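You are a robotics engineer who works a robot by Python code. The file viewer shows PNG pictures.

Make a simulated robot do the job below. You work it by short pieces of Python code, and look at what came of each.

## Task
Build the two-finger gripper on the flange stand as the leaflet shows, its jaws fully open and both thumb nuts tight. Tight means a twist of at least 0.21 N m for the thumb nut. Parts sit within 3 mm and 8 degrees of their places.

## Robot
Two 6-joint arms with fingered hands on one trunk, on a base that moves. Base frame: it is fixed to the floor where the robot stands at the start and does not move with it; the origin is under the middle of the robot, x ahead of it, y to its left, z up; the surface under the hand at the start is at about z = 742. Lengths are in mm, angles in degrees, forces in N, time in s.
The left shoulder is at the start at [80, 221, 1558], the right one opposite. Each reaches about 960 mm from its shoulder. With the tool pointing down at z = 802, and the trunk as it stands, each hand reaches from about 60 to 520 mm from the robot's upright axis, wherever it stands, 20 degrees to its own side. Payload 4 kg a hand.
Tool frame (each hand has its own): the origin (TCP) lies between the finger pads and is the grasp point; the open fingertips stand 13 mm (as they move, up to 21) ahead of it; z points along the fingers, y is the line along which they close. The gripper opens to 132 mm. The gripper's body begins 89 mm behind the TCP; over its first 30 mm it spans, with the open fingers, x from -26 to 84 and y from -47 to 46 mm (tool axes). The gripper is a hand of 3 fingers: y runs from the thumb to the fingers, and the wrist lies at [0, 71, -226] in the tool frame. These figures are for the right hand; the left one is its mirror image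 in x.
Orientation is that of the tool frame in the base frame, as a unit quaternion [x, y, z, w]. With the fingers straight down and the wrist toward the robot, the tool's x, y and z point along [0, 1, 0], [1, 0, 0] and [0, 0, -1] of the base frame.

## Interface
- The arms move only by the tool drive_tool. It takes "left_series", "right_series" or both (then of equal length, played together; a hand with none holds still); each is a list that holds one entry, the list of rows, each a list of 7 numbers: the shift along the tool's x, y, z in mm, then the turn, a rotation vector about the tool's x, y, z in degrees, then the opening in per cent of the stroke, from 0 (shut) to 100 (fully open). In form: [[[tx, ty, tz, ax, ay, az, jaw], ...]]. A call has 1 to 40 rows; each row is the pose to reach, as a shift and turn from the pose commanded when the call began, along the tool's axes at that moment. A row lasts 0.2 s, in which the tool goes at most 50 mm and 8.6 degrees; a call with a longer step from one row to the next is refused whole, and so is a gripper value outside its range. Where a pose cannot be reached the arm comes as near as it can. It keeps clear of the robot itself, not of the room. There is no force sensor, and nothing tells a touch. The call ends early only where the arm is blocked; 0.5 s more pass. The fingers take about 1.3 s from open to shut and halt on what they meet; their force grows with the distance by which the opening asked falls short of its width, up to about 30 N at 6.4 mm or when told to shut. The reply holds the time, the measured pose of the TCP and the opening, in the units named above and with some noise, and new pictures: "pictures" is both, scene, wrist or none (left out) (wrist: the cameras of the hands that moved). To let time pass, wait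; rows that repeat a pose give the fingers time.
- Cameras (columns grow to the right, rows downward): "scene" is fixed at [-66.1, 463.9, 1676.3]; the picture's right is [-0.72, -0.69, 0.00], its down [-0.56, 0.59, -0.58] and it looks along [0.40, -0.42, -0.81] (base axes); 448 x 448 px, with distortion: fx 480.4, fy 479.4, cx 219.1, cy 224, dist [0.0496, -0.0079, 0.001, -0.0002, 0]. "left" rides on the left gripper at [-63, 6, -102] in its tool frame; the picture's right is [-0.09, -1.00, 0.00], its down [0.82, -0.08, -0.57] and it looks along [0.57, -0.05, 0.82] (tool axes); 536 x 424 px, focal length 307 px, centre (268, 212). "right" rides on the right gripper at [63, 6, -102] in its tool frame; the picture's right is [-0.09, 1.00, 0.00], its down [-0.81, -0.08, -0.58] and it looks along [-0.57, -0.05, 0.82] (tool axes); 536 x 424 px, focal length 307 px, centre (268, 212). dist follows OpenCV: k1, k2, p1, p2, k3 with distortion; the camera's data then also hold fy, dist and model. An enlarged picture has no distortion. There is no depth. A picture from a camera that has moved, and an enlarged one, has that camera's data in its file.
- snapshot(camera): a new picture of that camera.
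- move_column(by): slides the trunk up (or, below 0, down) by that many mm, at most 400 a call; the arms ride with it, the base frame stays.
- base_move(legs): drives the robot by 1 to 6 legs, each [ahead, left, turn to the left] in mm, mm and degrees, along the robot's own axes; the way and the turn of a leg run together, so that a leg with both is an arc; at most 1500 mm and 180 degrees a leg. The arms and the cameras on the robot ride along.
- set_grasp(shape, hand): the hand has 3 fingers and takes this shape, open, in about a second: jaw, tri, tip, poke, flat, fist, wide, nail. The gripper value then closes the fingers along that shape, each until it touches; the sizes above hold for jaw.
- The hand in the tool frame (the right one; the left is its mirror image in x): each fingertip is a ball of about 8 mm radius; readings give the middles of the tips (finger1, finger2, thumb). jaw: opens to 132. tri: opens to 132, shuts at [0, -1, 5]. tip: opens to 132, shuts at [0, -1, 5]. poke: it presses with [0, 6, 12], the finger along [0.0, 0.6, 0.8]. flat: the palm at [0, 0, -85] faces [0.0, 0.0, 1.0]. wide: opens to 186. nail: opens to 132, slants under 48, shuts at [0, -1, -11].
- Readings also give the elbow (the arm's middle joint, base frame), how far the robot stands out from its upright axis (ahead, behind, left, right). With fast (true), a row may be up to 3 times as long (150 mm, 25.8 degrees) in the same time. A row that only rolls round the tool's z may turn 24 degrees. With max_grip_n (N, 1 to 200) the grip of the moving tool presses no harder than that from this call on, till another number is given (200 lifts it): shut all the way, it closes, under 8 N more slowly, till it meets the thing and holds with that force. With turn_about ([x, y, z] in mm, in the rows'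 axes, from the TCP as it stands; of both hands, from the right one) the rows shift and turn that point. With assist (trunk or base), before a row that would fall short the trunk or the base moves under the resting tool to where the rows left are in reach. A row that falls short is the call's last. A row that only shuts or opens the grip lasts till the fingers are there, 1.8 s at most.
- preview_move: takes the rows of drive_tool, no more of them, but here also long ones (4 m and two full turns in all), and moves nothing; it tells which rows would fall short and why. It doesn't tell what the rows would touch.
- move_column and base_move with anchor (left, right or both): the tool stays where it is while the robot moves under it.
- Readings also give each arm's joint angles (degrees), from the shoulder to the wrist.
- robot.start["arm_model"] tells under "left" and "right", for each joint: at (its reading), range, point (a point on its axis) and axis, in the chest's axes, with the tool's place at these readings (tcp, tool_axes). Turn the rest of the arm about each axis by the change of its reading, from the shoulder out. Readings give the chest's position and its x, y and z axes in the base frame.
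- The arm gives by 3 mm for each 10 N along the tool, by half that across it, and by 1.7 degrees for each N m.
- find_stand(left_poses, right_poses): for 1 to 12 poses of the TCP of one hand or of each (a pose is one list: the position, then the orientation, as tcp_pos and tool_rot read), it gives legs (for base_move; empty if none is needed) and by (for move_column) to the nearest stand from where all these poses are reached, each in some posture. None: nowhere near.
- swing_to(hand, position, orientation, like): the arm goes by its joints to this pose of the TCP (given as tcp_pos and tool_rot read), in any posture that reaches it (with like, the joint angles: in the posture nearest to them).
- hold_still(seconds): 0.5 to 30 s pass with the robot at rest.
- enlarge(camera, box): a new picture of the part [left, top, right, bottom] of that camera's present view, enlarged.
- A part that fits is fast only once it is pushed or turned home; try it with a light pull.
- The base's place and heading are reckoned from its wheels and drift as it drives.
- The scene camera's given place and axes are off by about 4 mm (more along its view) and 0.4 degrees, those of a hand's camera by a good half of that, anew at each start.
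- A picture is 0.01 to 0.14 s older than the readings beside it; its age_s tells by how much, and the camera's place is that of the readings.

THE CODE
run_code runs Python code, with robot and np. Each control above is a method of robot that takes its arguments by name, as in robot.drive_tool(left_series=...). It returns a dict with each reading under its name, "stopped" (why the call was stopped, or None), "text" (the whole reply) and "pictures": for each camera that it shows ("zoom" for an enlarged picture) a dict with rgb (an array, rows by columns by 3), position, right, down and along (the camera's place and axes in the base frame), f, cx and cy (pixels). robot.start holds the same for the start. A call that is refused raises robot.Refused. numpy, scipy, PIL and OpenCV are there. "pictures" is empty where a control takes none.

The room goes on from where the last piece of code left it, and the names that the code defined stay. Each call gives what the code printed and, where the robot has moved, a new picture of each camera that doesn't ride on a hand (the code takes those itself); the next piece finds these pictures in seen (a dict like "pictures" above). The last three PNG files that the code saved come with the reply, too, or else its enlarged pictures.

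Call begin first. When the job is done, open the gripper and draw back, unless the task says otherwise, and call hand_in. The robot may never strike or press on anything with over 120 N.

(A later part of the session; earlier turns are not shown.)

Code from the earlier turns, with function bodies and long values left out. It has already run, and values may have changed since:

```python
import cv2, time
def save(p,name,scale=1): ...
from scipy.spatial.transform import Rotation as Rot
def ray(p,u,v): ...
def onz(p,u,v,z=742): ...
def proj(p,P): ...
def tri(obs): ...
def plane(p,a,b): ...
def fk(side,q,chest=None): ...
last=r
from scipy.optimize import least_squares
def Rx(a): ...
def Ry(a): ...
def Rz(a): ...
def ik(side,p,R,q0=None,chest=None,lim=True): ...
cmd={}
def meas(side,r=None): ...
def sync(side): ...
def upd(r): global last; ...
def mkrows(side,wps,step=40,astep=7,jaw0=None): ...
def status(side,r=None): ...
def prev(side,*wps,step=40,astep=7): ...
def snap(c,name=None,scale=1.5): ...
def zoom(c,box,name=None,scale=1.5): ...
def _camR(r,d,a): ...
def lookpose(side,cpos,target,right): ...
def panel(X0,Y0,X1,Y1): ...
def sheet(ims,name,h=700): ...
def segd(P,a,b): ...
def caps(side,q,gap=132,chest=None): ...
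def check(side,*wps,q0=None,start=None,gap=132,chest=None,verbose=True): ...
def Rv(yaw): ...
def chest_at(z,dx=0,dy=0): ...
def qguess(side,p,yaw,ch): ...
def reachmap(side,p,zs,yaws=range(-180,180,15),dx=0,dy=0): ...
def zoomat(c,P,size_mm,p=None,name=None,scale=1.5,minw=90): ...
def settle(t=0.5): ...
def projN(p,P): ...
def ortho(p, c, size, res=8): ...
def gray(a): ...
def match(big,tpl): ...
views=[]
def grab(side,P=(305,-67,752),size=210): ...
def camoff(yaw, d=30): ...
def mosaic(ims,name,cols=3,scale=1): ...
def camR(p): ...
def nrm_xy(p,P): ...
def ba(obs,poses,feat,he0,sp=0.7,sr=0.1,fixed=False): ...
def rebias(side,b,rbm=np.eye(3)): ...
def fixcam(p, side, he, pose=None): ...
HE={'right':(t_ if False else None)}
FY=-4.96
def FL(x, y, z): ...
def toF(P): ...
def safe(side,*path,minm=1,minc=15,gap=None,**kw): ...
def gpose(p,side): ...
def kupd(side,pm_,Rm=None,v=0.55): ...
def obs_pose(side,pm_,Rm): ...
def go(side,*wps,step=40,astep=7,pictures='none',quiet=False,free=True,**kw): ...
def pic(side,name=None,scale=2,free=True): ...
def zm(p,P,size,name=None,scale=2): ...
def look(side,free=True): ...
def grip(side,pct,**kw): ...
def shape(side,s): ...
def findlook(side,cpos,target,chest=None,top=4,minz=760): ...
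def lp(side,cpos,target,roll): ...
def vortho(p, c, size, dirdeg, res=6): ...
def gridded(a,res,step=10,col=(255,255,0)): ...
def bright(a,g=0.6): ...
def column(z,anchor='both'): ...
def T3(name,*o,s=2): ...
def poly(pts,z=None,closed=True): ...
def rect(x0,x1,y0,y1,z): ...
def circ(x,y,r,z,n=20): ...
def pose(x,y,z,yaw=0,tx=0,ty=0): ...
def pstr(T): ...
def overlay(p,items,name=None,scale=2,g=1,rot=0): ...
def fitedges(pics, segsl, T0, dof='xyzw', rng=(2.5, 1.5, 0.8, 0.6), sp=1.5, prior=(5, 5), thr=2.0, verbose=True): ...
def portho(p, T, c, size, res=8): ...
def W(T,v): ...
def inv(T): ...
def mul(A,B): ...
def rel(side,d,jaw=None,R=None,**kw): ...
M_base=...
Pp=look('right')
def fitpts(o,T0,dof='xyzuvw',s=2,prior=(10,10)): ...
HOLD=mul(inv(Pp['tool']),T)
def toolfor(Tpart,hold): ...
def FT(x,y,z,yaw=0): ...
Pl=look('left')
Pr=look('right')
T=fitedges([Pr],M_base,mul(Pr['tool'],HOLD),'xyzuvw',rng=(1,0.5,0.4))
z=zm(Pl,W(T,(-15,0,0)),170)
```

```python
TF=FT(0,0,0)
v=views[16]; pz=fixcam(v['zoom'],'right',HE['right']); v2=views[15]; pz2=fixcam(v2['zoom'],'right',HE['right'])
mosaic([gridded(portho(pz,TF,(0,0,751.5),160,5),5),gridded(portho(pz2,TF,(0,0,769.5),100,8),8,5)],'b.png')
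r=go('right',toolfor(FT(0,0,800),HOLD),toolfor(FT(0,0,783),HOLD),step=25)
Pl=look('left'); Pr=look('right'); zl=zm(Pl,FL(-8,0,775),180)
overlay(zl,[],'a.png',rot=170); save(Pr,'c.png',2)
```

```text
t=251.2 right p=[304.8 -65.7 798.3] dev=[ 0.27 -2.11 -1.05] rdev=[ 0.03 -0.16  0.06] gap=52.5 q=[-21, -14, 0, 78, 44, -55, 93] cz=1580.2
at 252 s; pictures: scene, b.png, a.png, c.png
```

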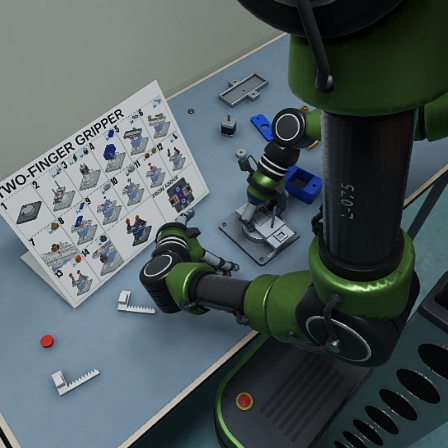

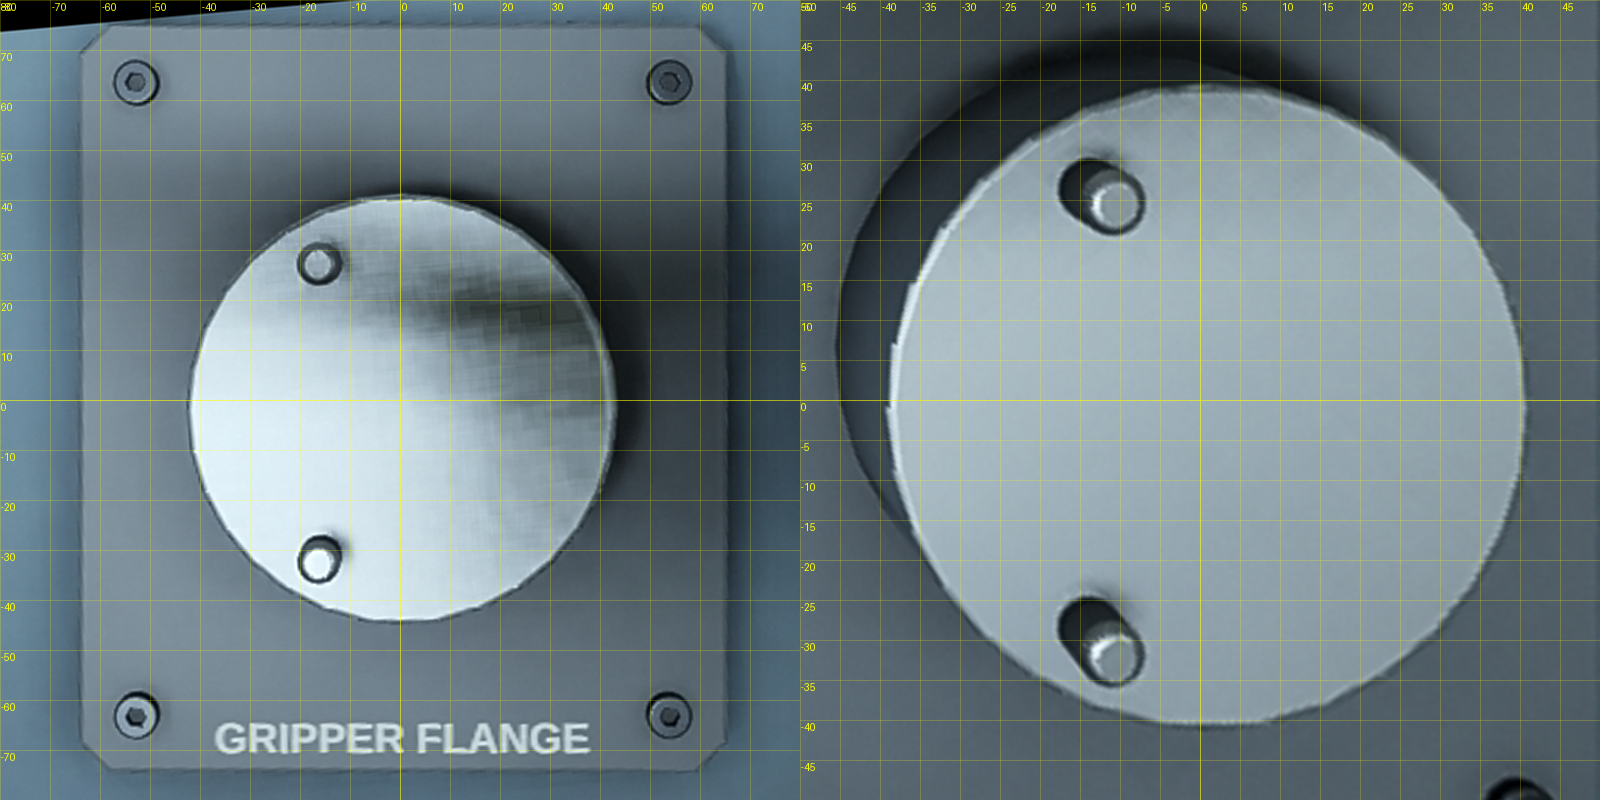

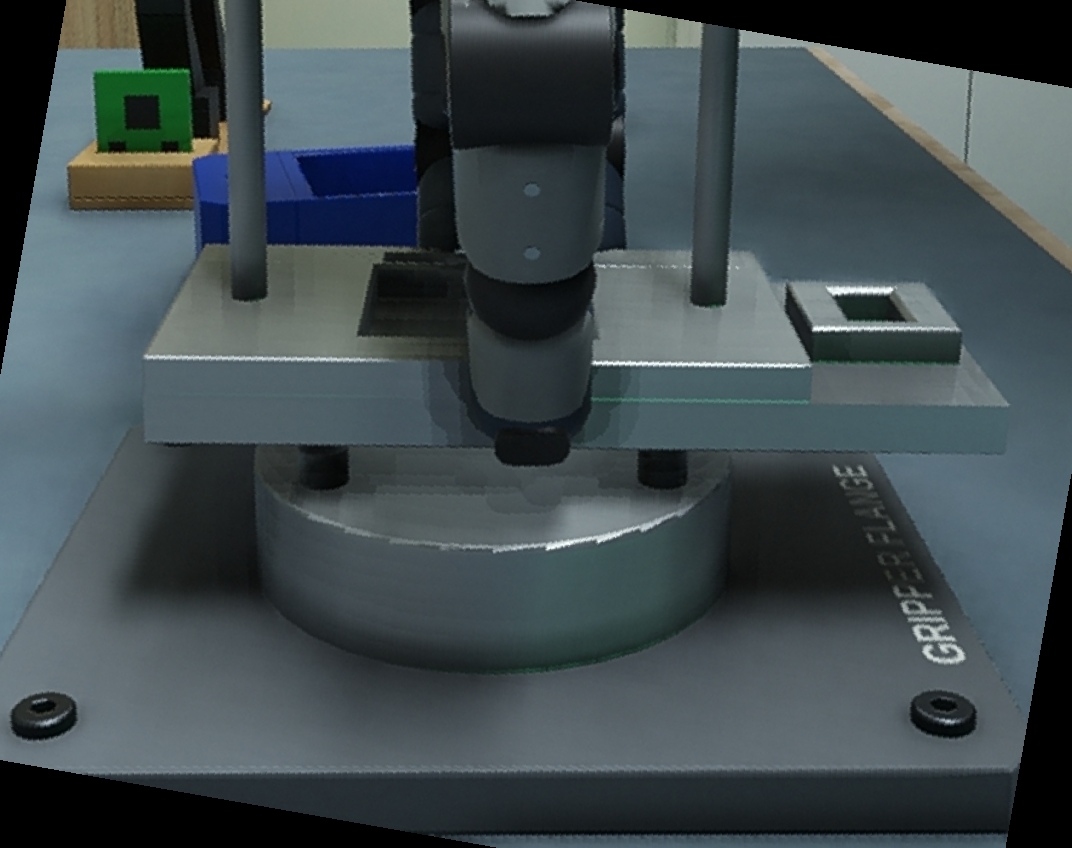

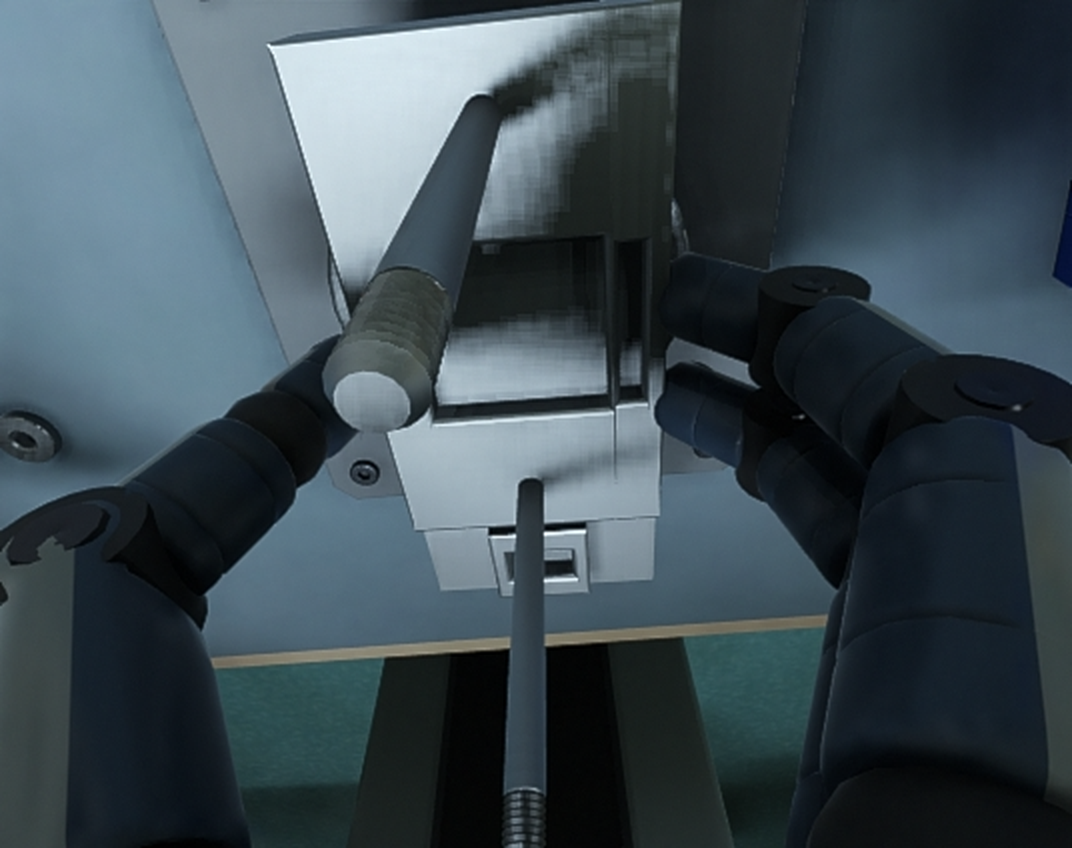

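```python
def movecam(p,D):
    q=dict(p); q['position']=W(D,p['position'])
    for k in('right','down','along'): q[k]=D[1]@p[k]
    if 'tool' in p: q['tool']=mul(D,p['tool'])
    return q
def camfix(p,segs,T,dof='xyz',rng=(2,1,0.6,0.5),prior=(1,0.1),**kw):
    T2=fitedges([p],segs,T,dof,rng=rng,prior=prior,verbose=False,**kw); D=mul(T,inv(T2)); q=movecam(p,D)
    print('camfix',q['position']-p['position'],np.degrees(Rot.from_matrix(D[1]).as_rotvec())); return q
TF=FT(0,0,741.5)
def octa(a,b,c,z): return poly([(a,b-c),(a-c,b),(-a+c,b),(-a,b-c),(-a,-b+c),(-a+c,-b),(a-c,-b),(a,-b+c)],z)
M_fl=octa(74,64.3,6,9.8)+sum([circ(x,y,2.0,12,6) for x in(63,-63) for y in(53,-53)],[])
M_disc=circ(0,0,39.8,28.3,36)
def inF(T):
    Q=mul(inv(FT(0,0,0)),T); return 'F: '+pstr(Q)
T=fitpts([(Pr,(50,29,14),(267,45)),(Pr,(-50,29,14),(415,530)),(Pr,(-50,-29,14),(660,517)),(Pr,(-80,29,8),(441,591)),(Pr,(-80,-29,8),(653,579)),(Pr,(38,0,90),(372,402))],mul(Pr['tool'],HOLD))
T=fitedges([Pr],M_base,T,'xyzuvw',rng=(0.5,0.4)); print(inF(T))
Pr2=camfix(Pr,M_fl+M_disc,TF); T2=mul(Pr2['tool'],mul(inv(Pr['tool']),T)); print(inF(T2))
overlay(Pr2,[(M_base,T2),(M_fl+M_disc,TF)],'c.png')
M_pins=[(np.array([x+s*3.9,15,29.]),np.array([x+s*3.9,15,33.])) for x in(27,-27) for s in(1,-1)]
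M_discside=[(np.array([s*39.6,4.,11]),np.array([s*39.6,4.,27])) for s in(1,-1)]
zl2=camfix(zl,M_fl+M_pins+M_discside,TF)
M_side=poly([(50,29,14),(50,29,0),(-80,29,0),(-80,29,8),(-50,29,8),(-50,29,14)])+[(np.array([x+s*3,0,16.]),np.array([x+s*3,0,80.])) for x in(38,-38) for s in(1,-1)]
T3_=fitedges([zl2],M_side,T2,'xzv',rng=(1.5,0.8,0.5)); print(inF(T3_))
overlay(zl2,[(M_side,T3_),(M_fl+M_disc+M_pins+M_discside,TF)],'a.png')
```

```text
pts [312.72 -65.04 782.31] yaw -4.75 tilt(x,y) -1.51,-0.62 res [0.2  0.34 0.21 0.15 0.05 0.08]
fit [312.33 -65.18 782.04] yaw -4.86 tilt(x,y) -1.54,-0.58 inliers ['66%']
F: [  1.08  -0.48 782.04] yaw 0.10 tilt(x,y) -1.48,-0.71
camfix [-0.56 -0.28 -0.63] [0. 0. 0.]
F: [  0.54  -0.82 781.41] yaw 0.10 tilt(x,y) -1.48,-0.71
camfix [ 0.58 -3.51 -1.34] [0. 0. 0.]
fit [313.13 -65.46 782.33] yaw -4.86 tilt(x,y) -1.54,-0.54 inliers ['41%']
F: [  1.9   -0.7  782.33] yaw 0.10 tilt(x,y) -1.49,-0.68
at 252 s; pictures: c.png, a.png
```

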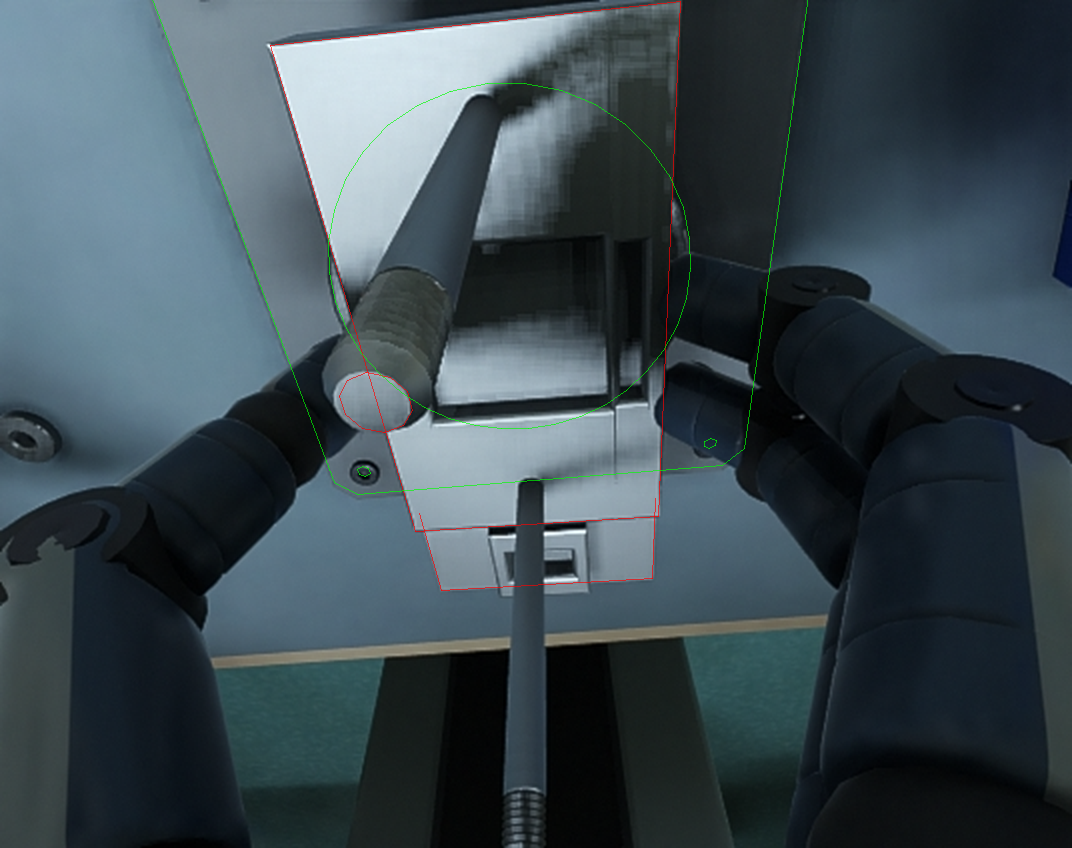

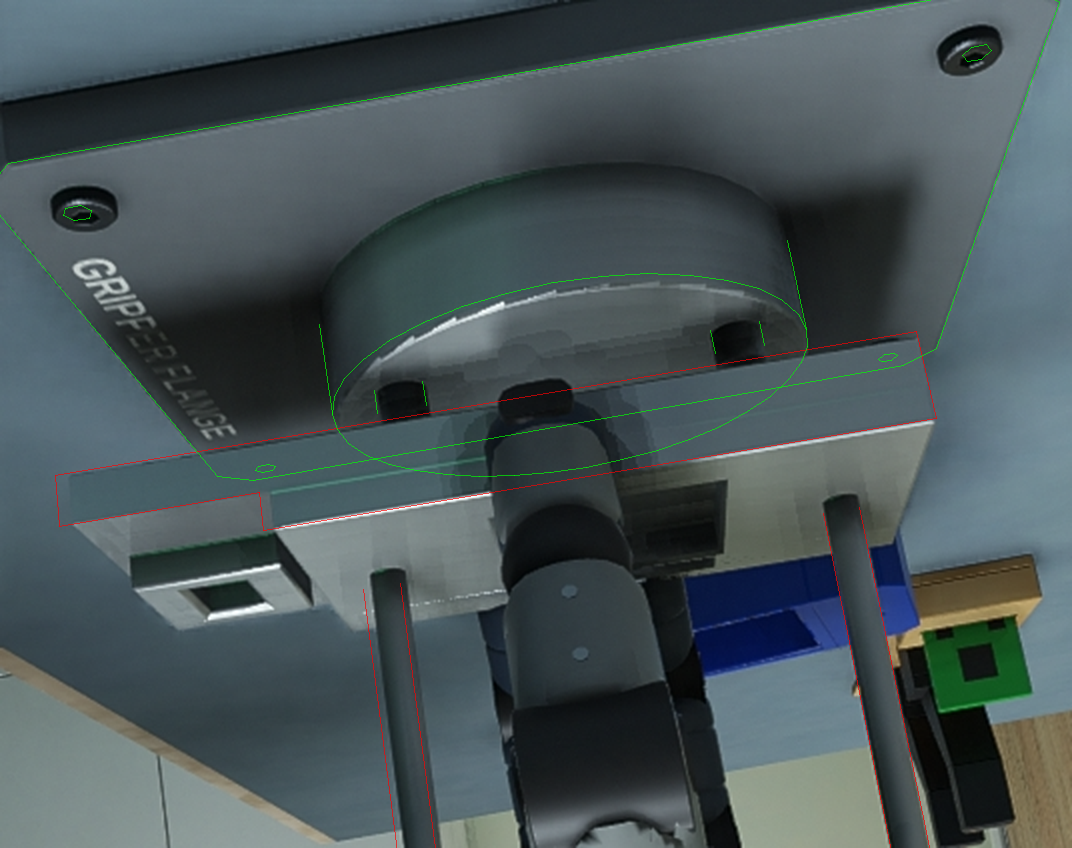

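```python
zl2=camfix(zl,M_fl+M_pins+M_discside,TF,'xz')
T3_=fitedges([zl2],M_side,T2,'xzv',rng=(1.5,0.8,0.5)); print(inF(T3_))
overlay(zl2,[(M_side,T3_),(M_fl+M_disc+M_pins+M_discside,TF)],'a.png',rot=170)
```

```text
camfix [-0.3  -0.    0.72] [0. 0. 0.]
fit [312.68 -65.46 781.34] yaw -4.86 tilt(x,y) -1.54,-0.75 inliers ['45%']
F: [  1.45  -0.74 781.34] yaw 0.10 tilt(x,y) -1.47,-0.88
at 252 s; pictures: a.png
```

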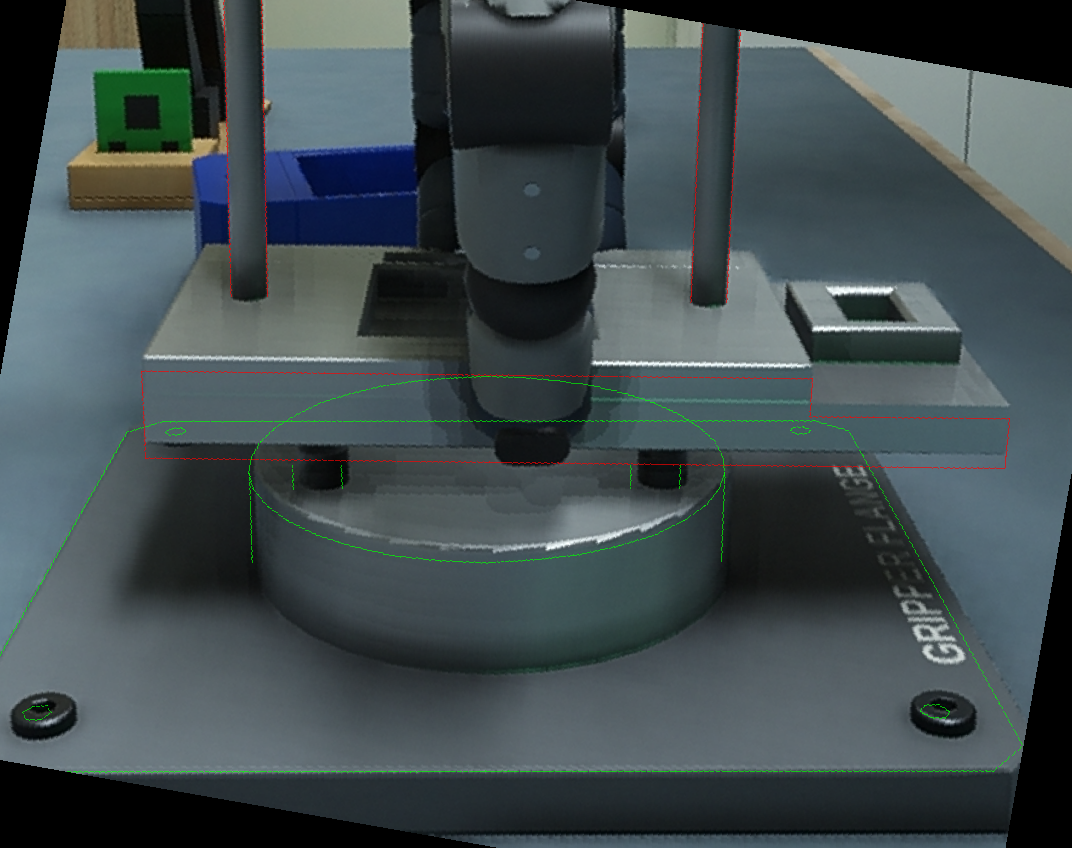

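```python
def virt(p,P=None,size=None,up=(0,0,1),wh=(1000,800),g=0.7):
    # virtual camera at the same place, aimed at P, 'up' upward in the picture, size mm across
    P=np.array(P,float); a=P-p['position']; d=np.linalg.norm(a); a/=d
    r_=np.cross(a,np.array(up,float)); r_/=np.linalg.norm(r_); dn=np.cross(a,r_)
    q=dict(position=p['position'].copy(),right=r_,down=dn,along=a,f=wh[0]*d/size,cx=wh[0]/2,cy=wh[1]/2)
    uu,vv=np.meshgrid(np.arange(wh[0])+.5,np.arange(wh[1])+.5)
    X=p['position']+100*(a+((uu-q['cx'])/q['f'])[...,None]*r_+((vv-q['cy'])/q['f'])[...,None]*dn)
    u,v=projN(p,X); rgb=cv2.remap(np.ascontiguousarray(p['rgb']),(u-.5).astype(np.float32),(v-.5).astype(np.float32),cv2.INTER_CUBIC)
    q['rgb']=bright(rgb,g) if g!=1 else rgb
    for k in('tool','side'):
        if k in p:q[k]=p[k]
    return q
def show(p,name,items=()): return overlay(p,items,name,scale=1)
def campts(p,o,dof='xz',s=1):
    T2=fitpts([(p,Pm,uv) for Pm,uv in o],FT(0,0,0),dof,s=s,prior=(2,0.2)); D=mul(FT(0,0,0),inv(T2)); return movecam(p,D)
def unrot(X,Y,rot=170):
    a=np.radians(rot); dx,dy=X-536,Y-424
    return (536+dx*np.cos(a)-dy*np.sin(a),424+dx*np.sin(a)+dy*np.cos(a))
zl3=campts(zl2,[((63,53,753.5),unrot(43,706)),((-63,53,753.5),unrot(943,705))],s=2)
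T3_=fitpts([(zl3,(50,29,14),unrot(144,358)),(zl3,(50,29,0),unrot(146,442)),(zl3,(-80,29,0),unrot(1005,453)),(zl3,(-80,29,8),unrot(1008,406)),(zl3,(-50,29,14),unrot(811,367))],T2,'xzv'); print(inF(T3_))
u=virt(zl3,FL(-10,0,780),170); show(u,'a.png',[(M_side,T3_),(M_fl+M_disc+M_pins+M_discside,TF)]);
```

```text
pts [310.24 -64.6    0.88] yaw -4.96 tilt(x,y) -0.00,0.00 res [0.07 0.08]
pts [313.76 -65.46 782.58] yaw -4.86 tilt(x,y) -1.54,-0.79 res [0.5  0.41 0.34 0.36 0.38]
F: [  2.52  -0.64 782.58] yaw 0.10 tilt(x,y) -1.47,-0.92
at 252 s; pictures: a.png
```

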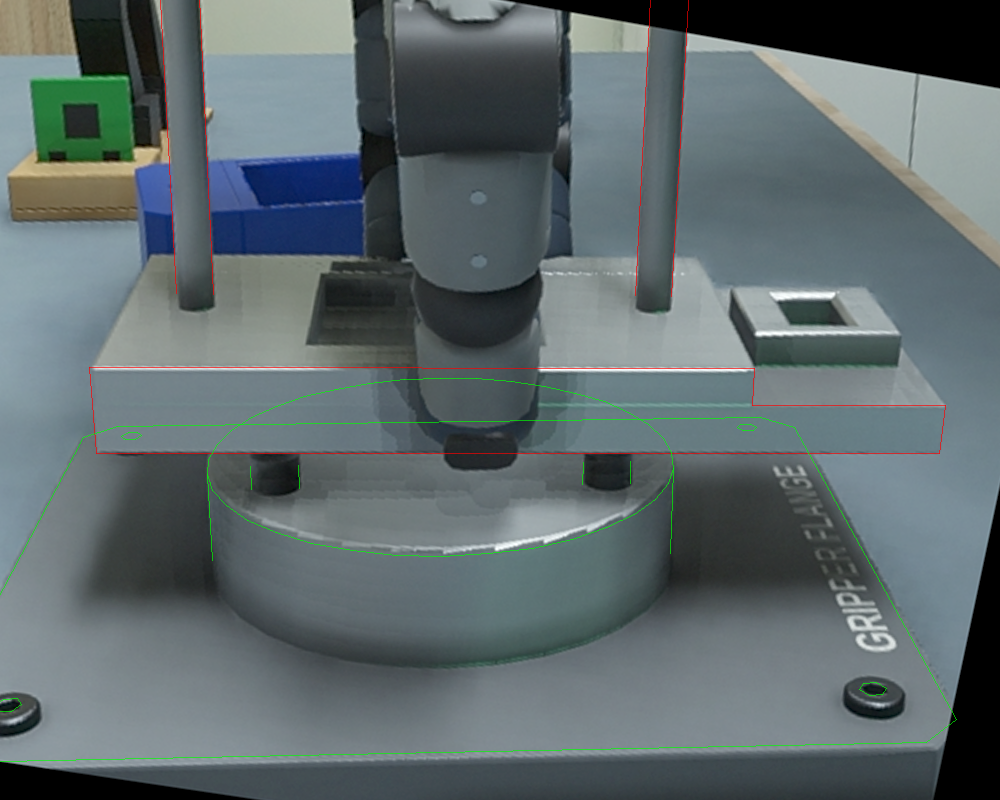

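```python
def corr(side,Tnow,Twant,**kw):
    D=mul(Twant,inv(Tnow)); return go(side,mul(D,cmd[side]),**kw)
Tnow=(FL(2.5,-0.7,782.5),T3_[1])
corr('right',Tnow,FT(0,0,779.5),step=5)
Pl=look('left'); Pr=look('right'); zl=zm(Pl,FL(-8,0,775),180)
u=virt(zl,FL(-10,0,780),170); show(u,'a.png',[(M_side,FT(0,0,779.5)),(M_fl+M_disc+M_pins+M_discside,TF)])
T=fitedges([Pr],M_base,mul(Pr['tool'],mul(inv(Pr2['tool']),T2)),'xyzuvw',rng=(0.8,0.5,0.4))
Pr3=camfix(Pr,M_fl+M_disc,TF,'xy'); T2b=mul(Pr3['tool'],mul(inv(Pr['tool']),T)); print(inF(T2b))
overlay(Pr3,[(M_base,T2b),(M_fl+M_disc,TF)],'c.png');
```

```text
t=252.9 right p=[303.6 -64.5 795.6] dev=[ 0.73  0.34 -0.11] rdev=[ 0.01 -0.29  0.1 ] gap=52.6 q=[-20, -14, 0, 77, 47, -55, 91] cz=1580.2
fit [310.43 -64.17 779.14] yaw -4.88 tilt(x,y) -0.00,0.10 inliers ['66%']
camfix [1.5  0.48 0.  ] [0. 0. 0.]
F: [  0.55   0.96 779.14] yaw 0.08 tilt(x,y) -0.01,0.10
at 254 s; pictures: scene, a.png, c.png
```

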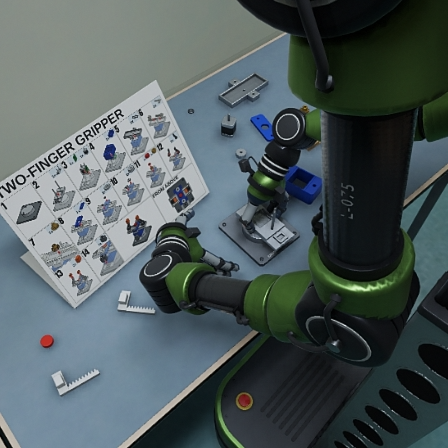

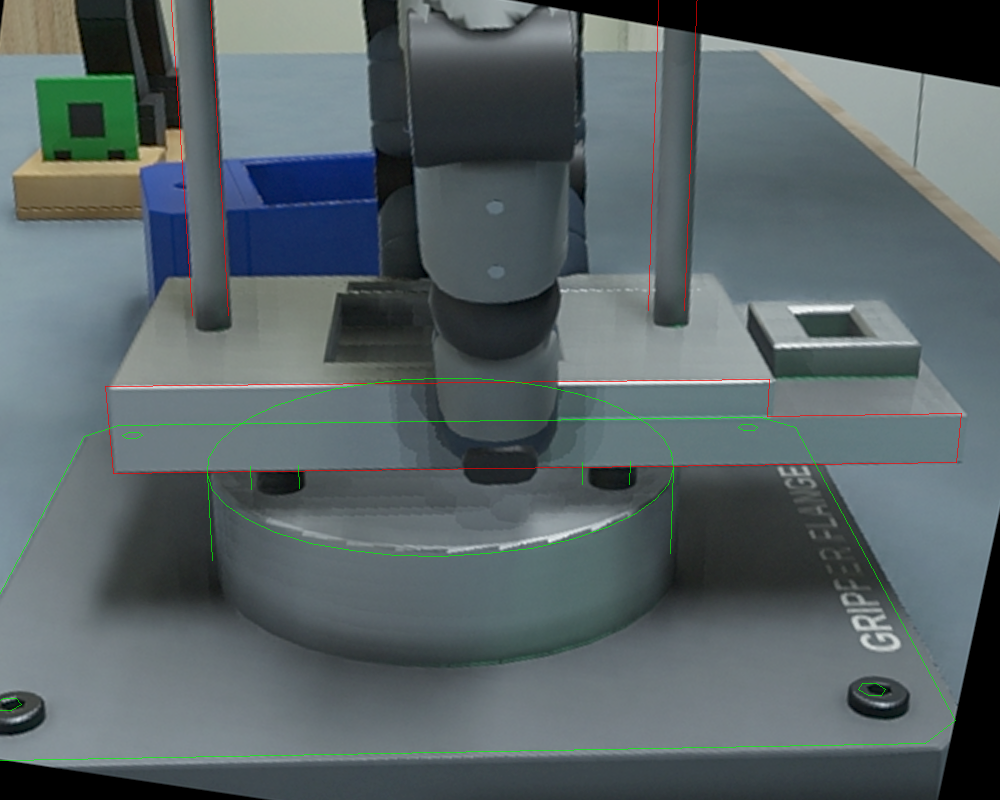

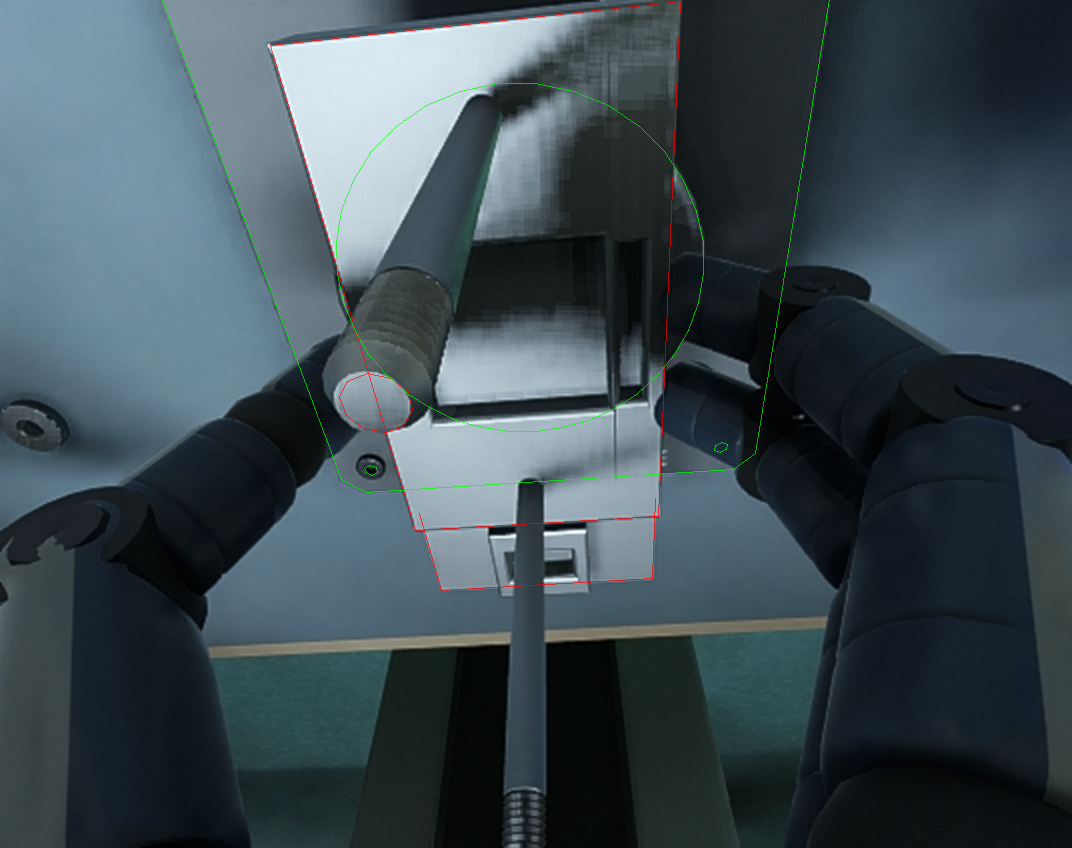

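```python
def Fv(x,y,z): return Rz(FY)@np.array([x,y,z],float)
rel('right',Fv(-0.4,-0.8,0),quiet=True)
rel('right',[0,0,-6],step=1.5,free=False)
rel('right',[0,0,-6],step=1.5,free=False)
Pl=look('left'); Pr=look('right',free=False); zl=zm(Pl,FL(-8,0,775),180)
u=virt(zl,FL(-10,0,780),170); show(u,'a.png',[(M_side,FT(0,0,770)),(M_fl+M_disc+M_pins+M_discside,TF)]); save(Pr,'c.png',2); status('right')
```

```text
t=255.2 right p=[303.3 -63.5 790.9] dev=[0.23 1.77 1.18] rdev=[ 0.01 -0.19  0.05] gap=52.4 q=[-21, -13, 0, 76, 47, -54, 90] cz=1581.5
t=256.3 right p=[302.5 -63.9 786.7] dev=[-0.57  1.37  2.98] rdev=[ 0.   -0.31  0.05] gap=52.3 q=[-21, -13, 0, 74, 48, -54, 90] cz=1582.3
t=257.3 right p=[302.6 -63.9 786.7] dev=[-0.47  1.37  2.98] rdev=[ 0.   -0.31  0.05] gap=52.3 q=[-21, -13, 0, 75, 48, -54, 90] cz=1582.1
at 257 s; pictures: scene, a.png, c.png
```

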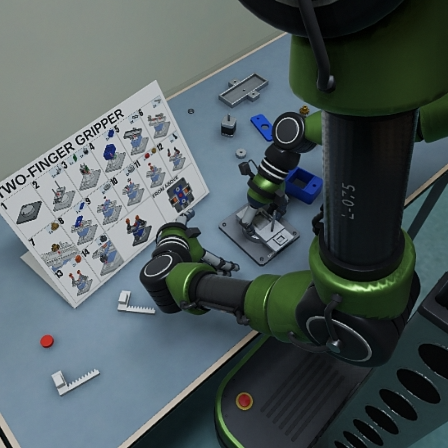

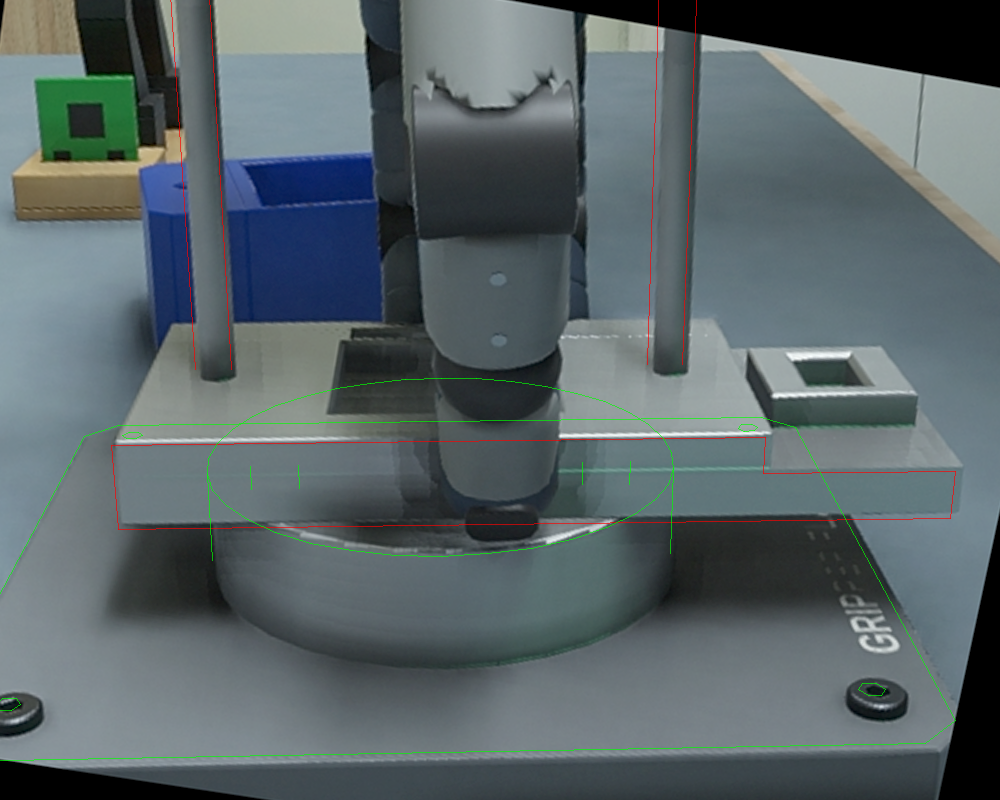

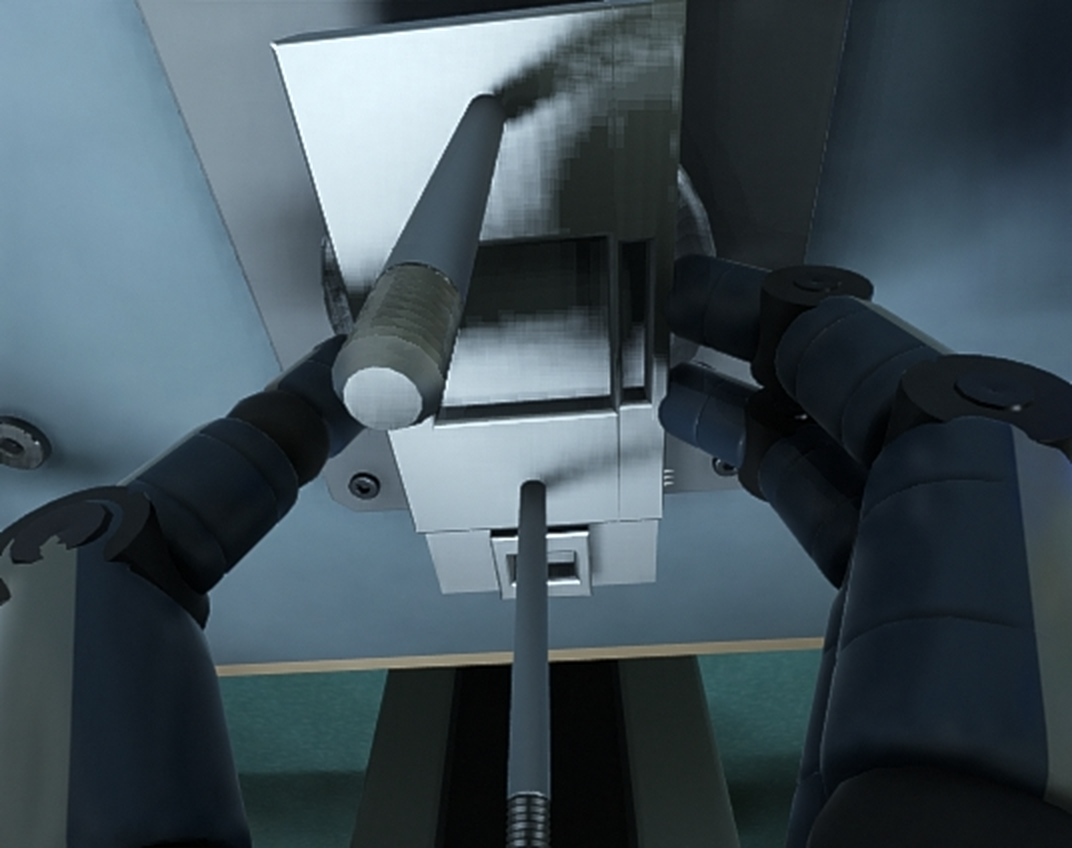

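```python
def side_pic(P,size,items=(),name=None,wh=(1000,800),side='left',free=True):
    Pl=look(side,free); z=zm(Pl,P,size*1.15); u=virt(z,P,size,wh=wh); show(u,name,items) if name else None; return u
ims=[]
for dz in(-3,6,3):
    rel('right',[0,0,dz],step=1.5,free=False)
    u=side_pic(FL(30,20,775),70,wh=(600,480)); ims.append(overlay(u,[(M_side,FT(0,0,770))],scale=1))
mosaic(ims,'a.png')
```

```text
t=258.1 right p=[303.7 -62.7 786. ] dev=[0.63 2.57 5.28] rdev=[-0.11 -0.3  -0.06] gap=51.7 q=[-21, -12, 0, 74, 48, -54, 90] cz=1580.7
t=259.7 right p=[304.6 -64.5 787.7] dev=[1.53 0.77 0.98] rdev=[-0.1   0.04  0.06] gap=52.1 q=[-20, -13, 0, 75, 48, -54, 90] cz=1580.4
t=260.9 right p=[303.7 -65.1 789.6] dev=[ 0.63  0.17 -0.12] rdev=[-0.1   0.04  0.06] gap=52.1 q=[-20, -13, 0, 76, 47, -55, 90] cz=1580.5
at 261 s; pictures: scene, a.png
```

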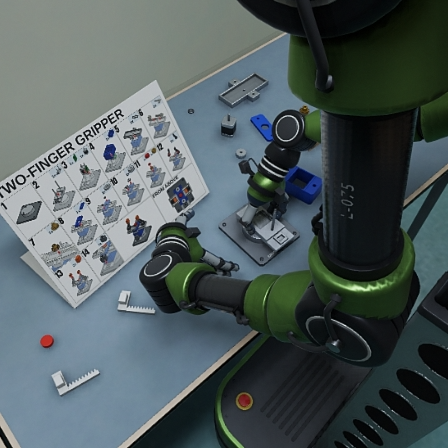

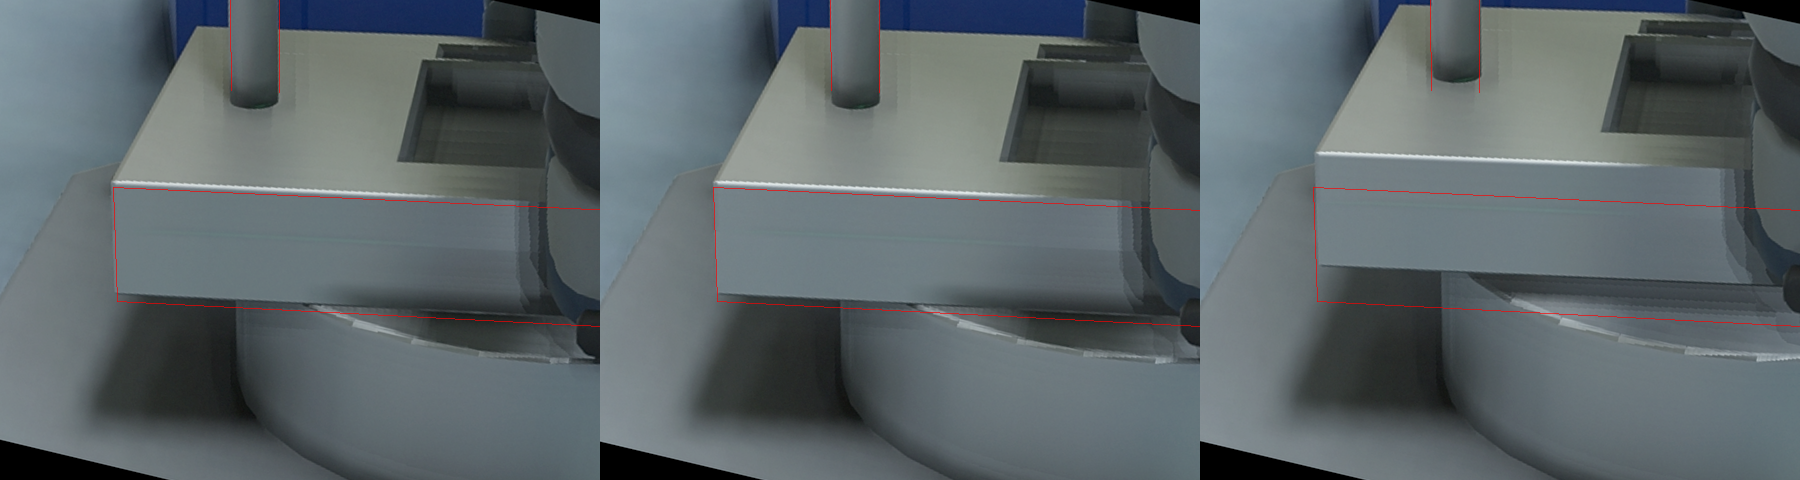

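```python
ims=[]
for dz in(-13,10,3):
    rel('right',[0,0,dz],step=2,free=False)
    u=side_pic(FL(10,20,775),90,wh=(600,480)); ims.append(overlay(u,[(M_side,FT(0,0,770))],scale=1))
mosaic(ims,'a.png')
```

```text
t=263.0 right p=[304.2 -63.9 784.9] dev=[1.13 1.37 8.18] rdev=[ 0.01 -0.19 -0.06] gap=52.8 q=[-20, -12, 0, 74, 48, -54, 90] cz=1582.0
t=264.8 right p=[303.6 -63.9 787.6] dev=[0.53 1.37 0.88] rdev=[ 0.02  0.04 -0.06] gap=52.9 q=[-21, -13, 0, 75, 47, -54, 90] cz=1580.4
t=266.0 right p=[303.  -64.9 790.3] dev=[-0.07  0.37  0.58] rdev=[ 0.13  0.03 -0.06] gap=52.6 q=[-20, -13, 0, 75, 47, -55, 90] cz=1580.5
at 267 s; pictures: scene, a.png
```

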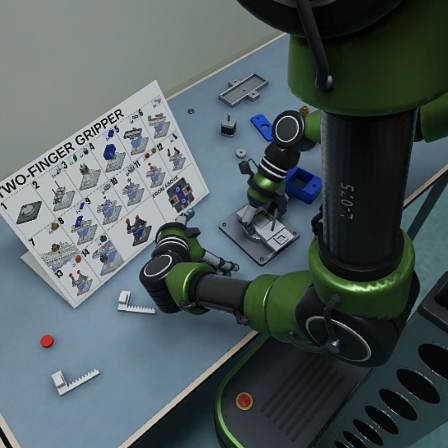

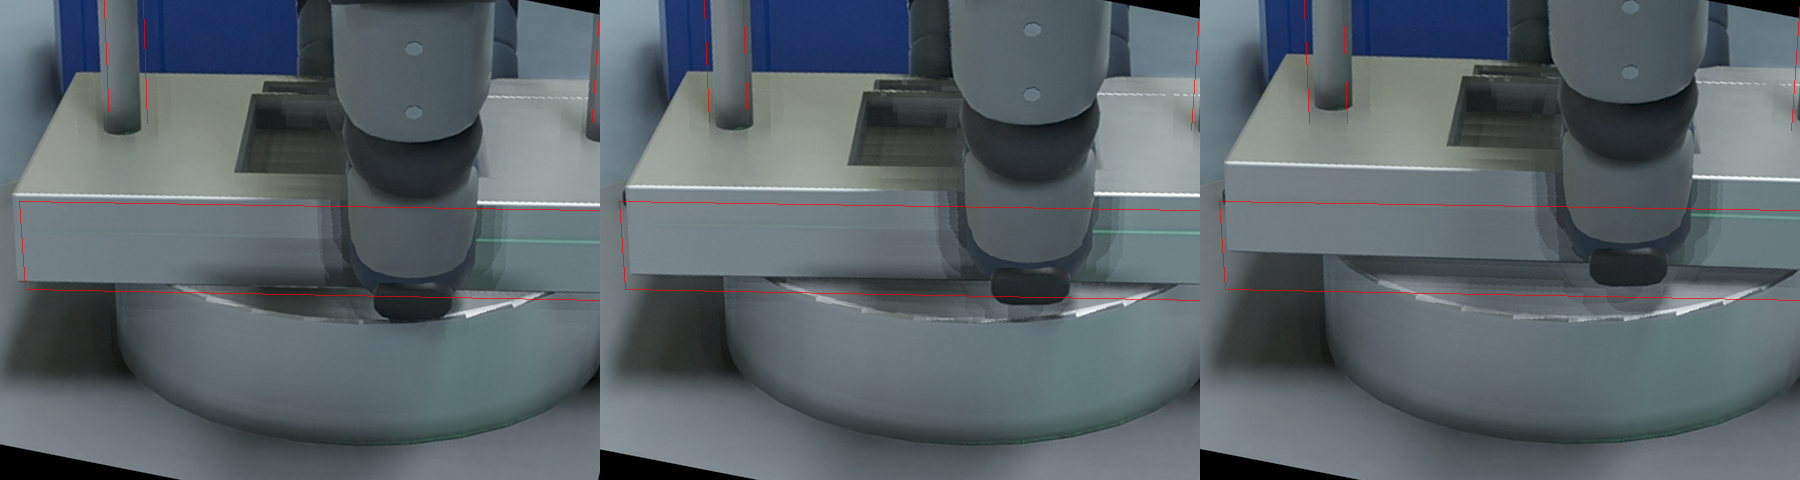

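```python
rel('right',[0,0,-6],step=2,free=False)
grip('right',62)
rel('right',[0,0,15],step=8,quiet=True); rel('right',[0,0,100],step=30)
Pr=look('right'); TB=FT(0,0,770.3)
Pr2=camfix(Pr,M_fl,TF,'xy'); T=fitedges([Pr2],M_base,TB,'xyzw',rng=(1,0.6,0.5)); print(inF(T))
u=side_pic(FL(-10,0,800),190,[(M_side,TB),(M_fl,TF)],'a.png')
V=[]
for cp,tg,rt in [([420,-400,990],[400,-410,742],[0,-1,0]),([440,-290,950],[400,-410,770],[0.8,-1,0]),([490,-430,960],[400,-410,770],[0,-1,0])]:
    pp,RR_=lookpose('right',np.array(cp,float),tg,rt)
    r=safe('right',([370,-200,930],None),(pp,RR_),quiet=True) if not V else safe('right',(pp,RR_),quiet=True)
    if r is not None: V.append(look('right')); V[-1]['z']=zm(V[-1],[400,-430,775],200)
mosaic([bright(v['z']['rgb'],0.6) for v in V],'b.png',2,1.5)
```

```text
t=267.3 right p=[303.3 -64.7 788. ] dev=[0.23 0.57 4.28] rdev=[ 0.02  0.04 -0.06] gap=52.6 q=[-20, -13, 0, 74, 48, -54, 90] cz=1581.8
 grip 62 gap 80.4 [[12.1, 49.9, 4.8], [-11.9, 49.9, 4.5], [-0.7, -50.6, 4.5]] 
t=271.0 right p=[302.9 -62.2 900. ] dev=[0.61 2.59 1.13] rdev=[ 0.11  0.03 -0.05] gap=80.2 q=[-21, -20, 0, 101, 40, -68, 105] cz=1581.6
camfix [0.65 0.7  0.  ] [0. 0. 0.]
fit [310.59 -64.11 770.56] yaw -4.37 tilt(x,y) -0.00,0.00 inliers ['48%']
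F: [ -0.75   0.43 770.56] yaw 0.59 tilt(x,y) -0.00,0.00
at 281 s; pictures: scene, a.png, b.png
```

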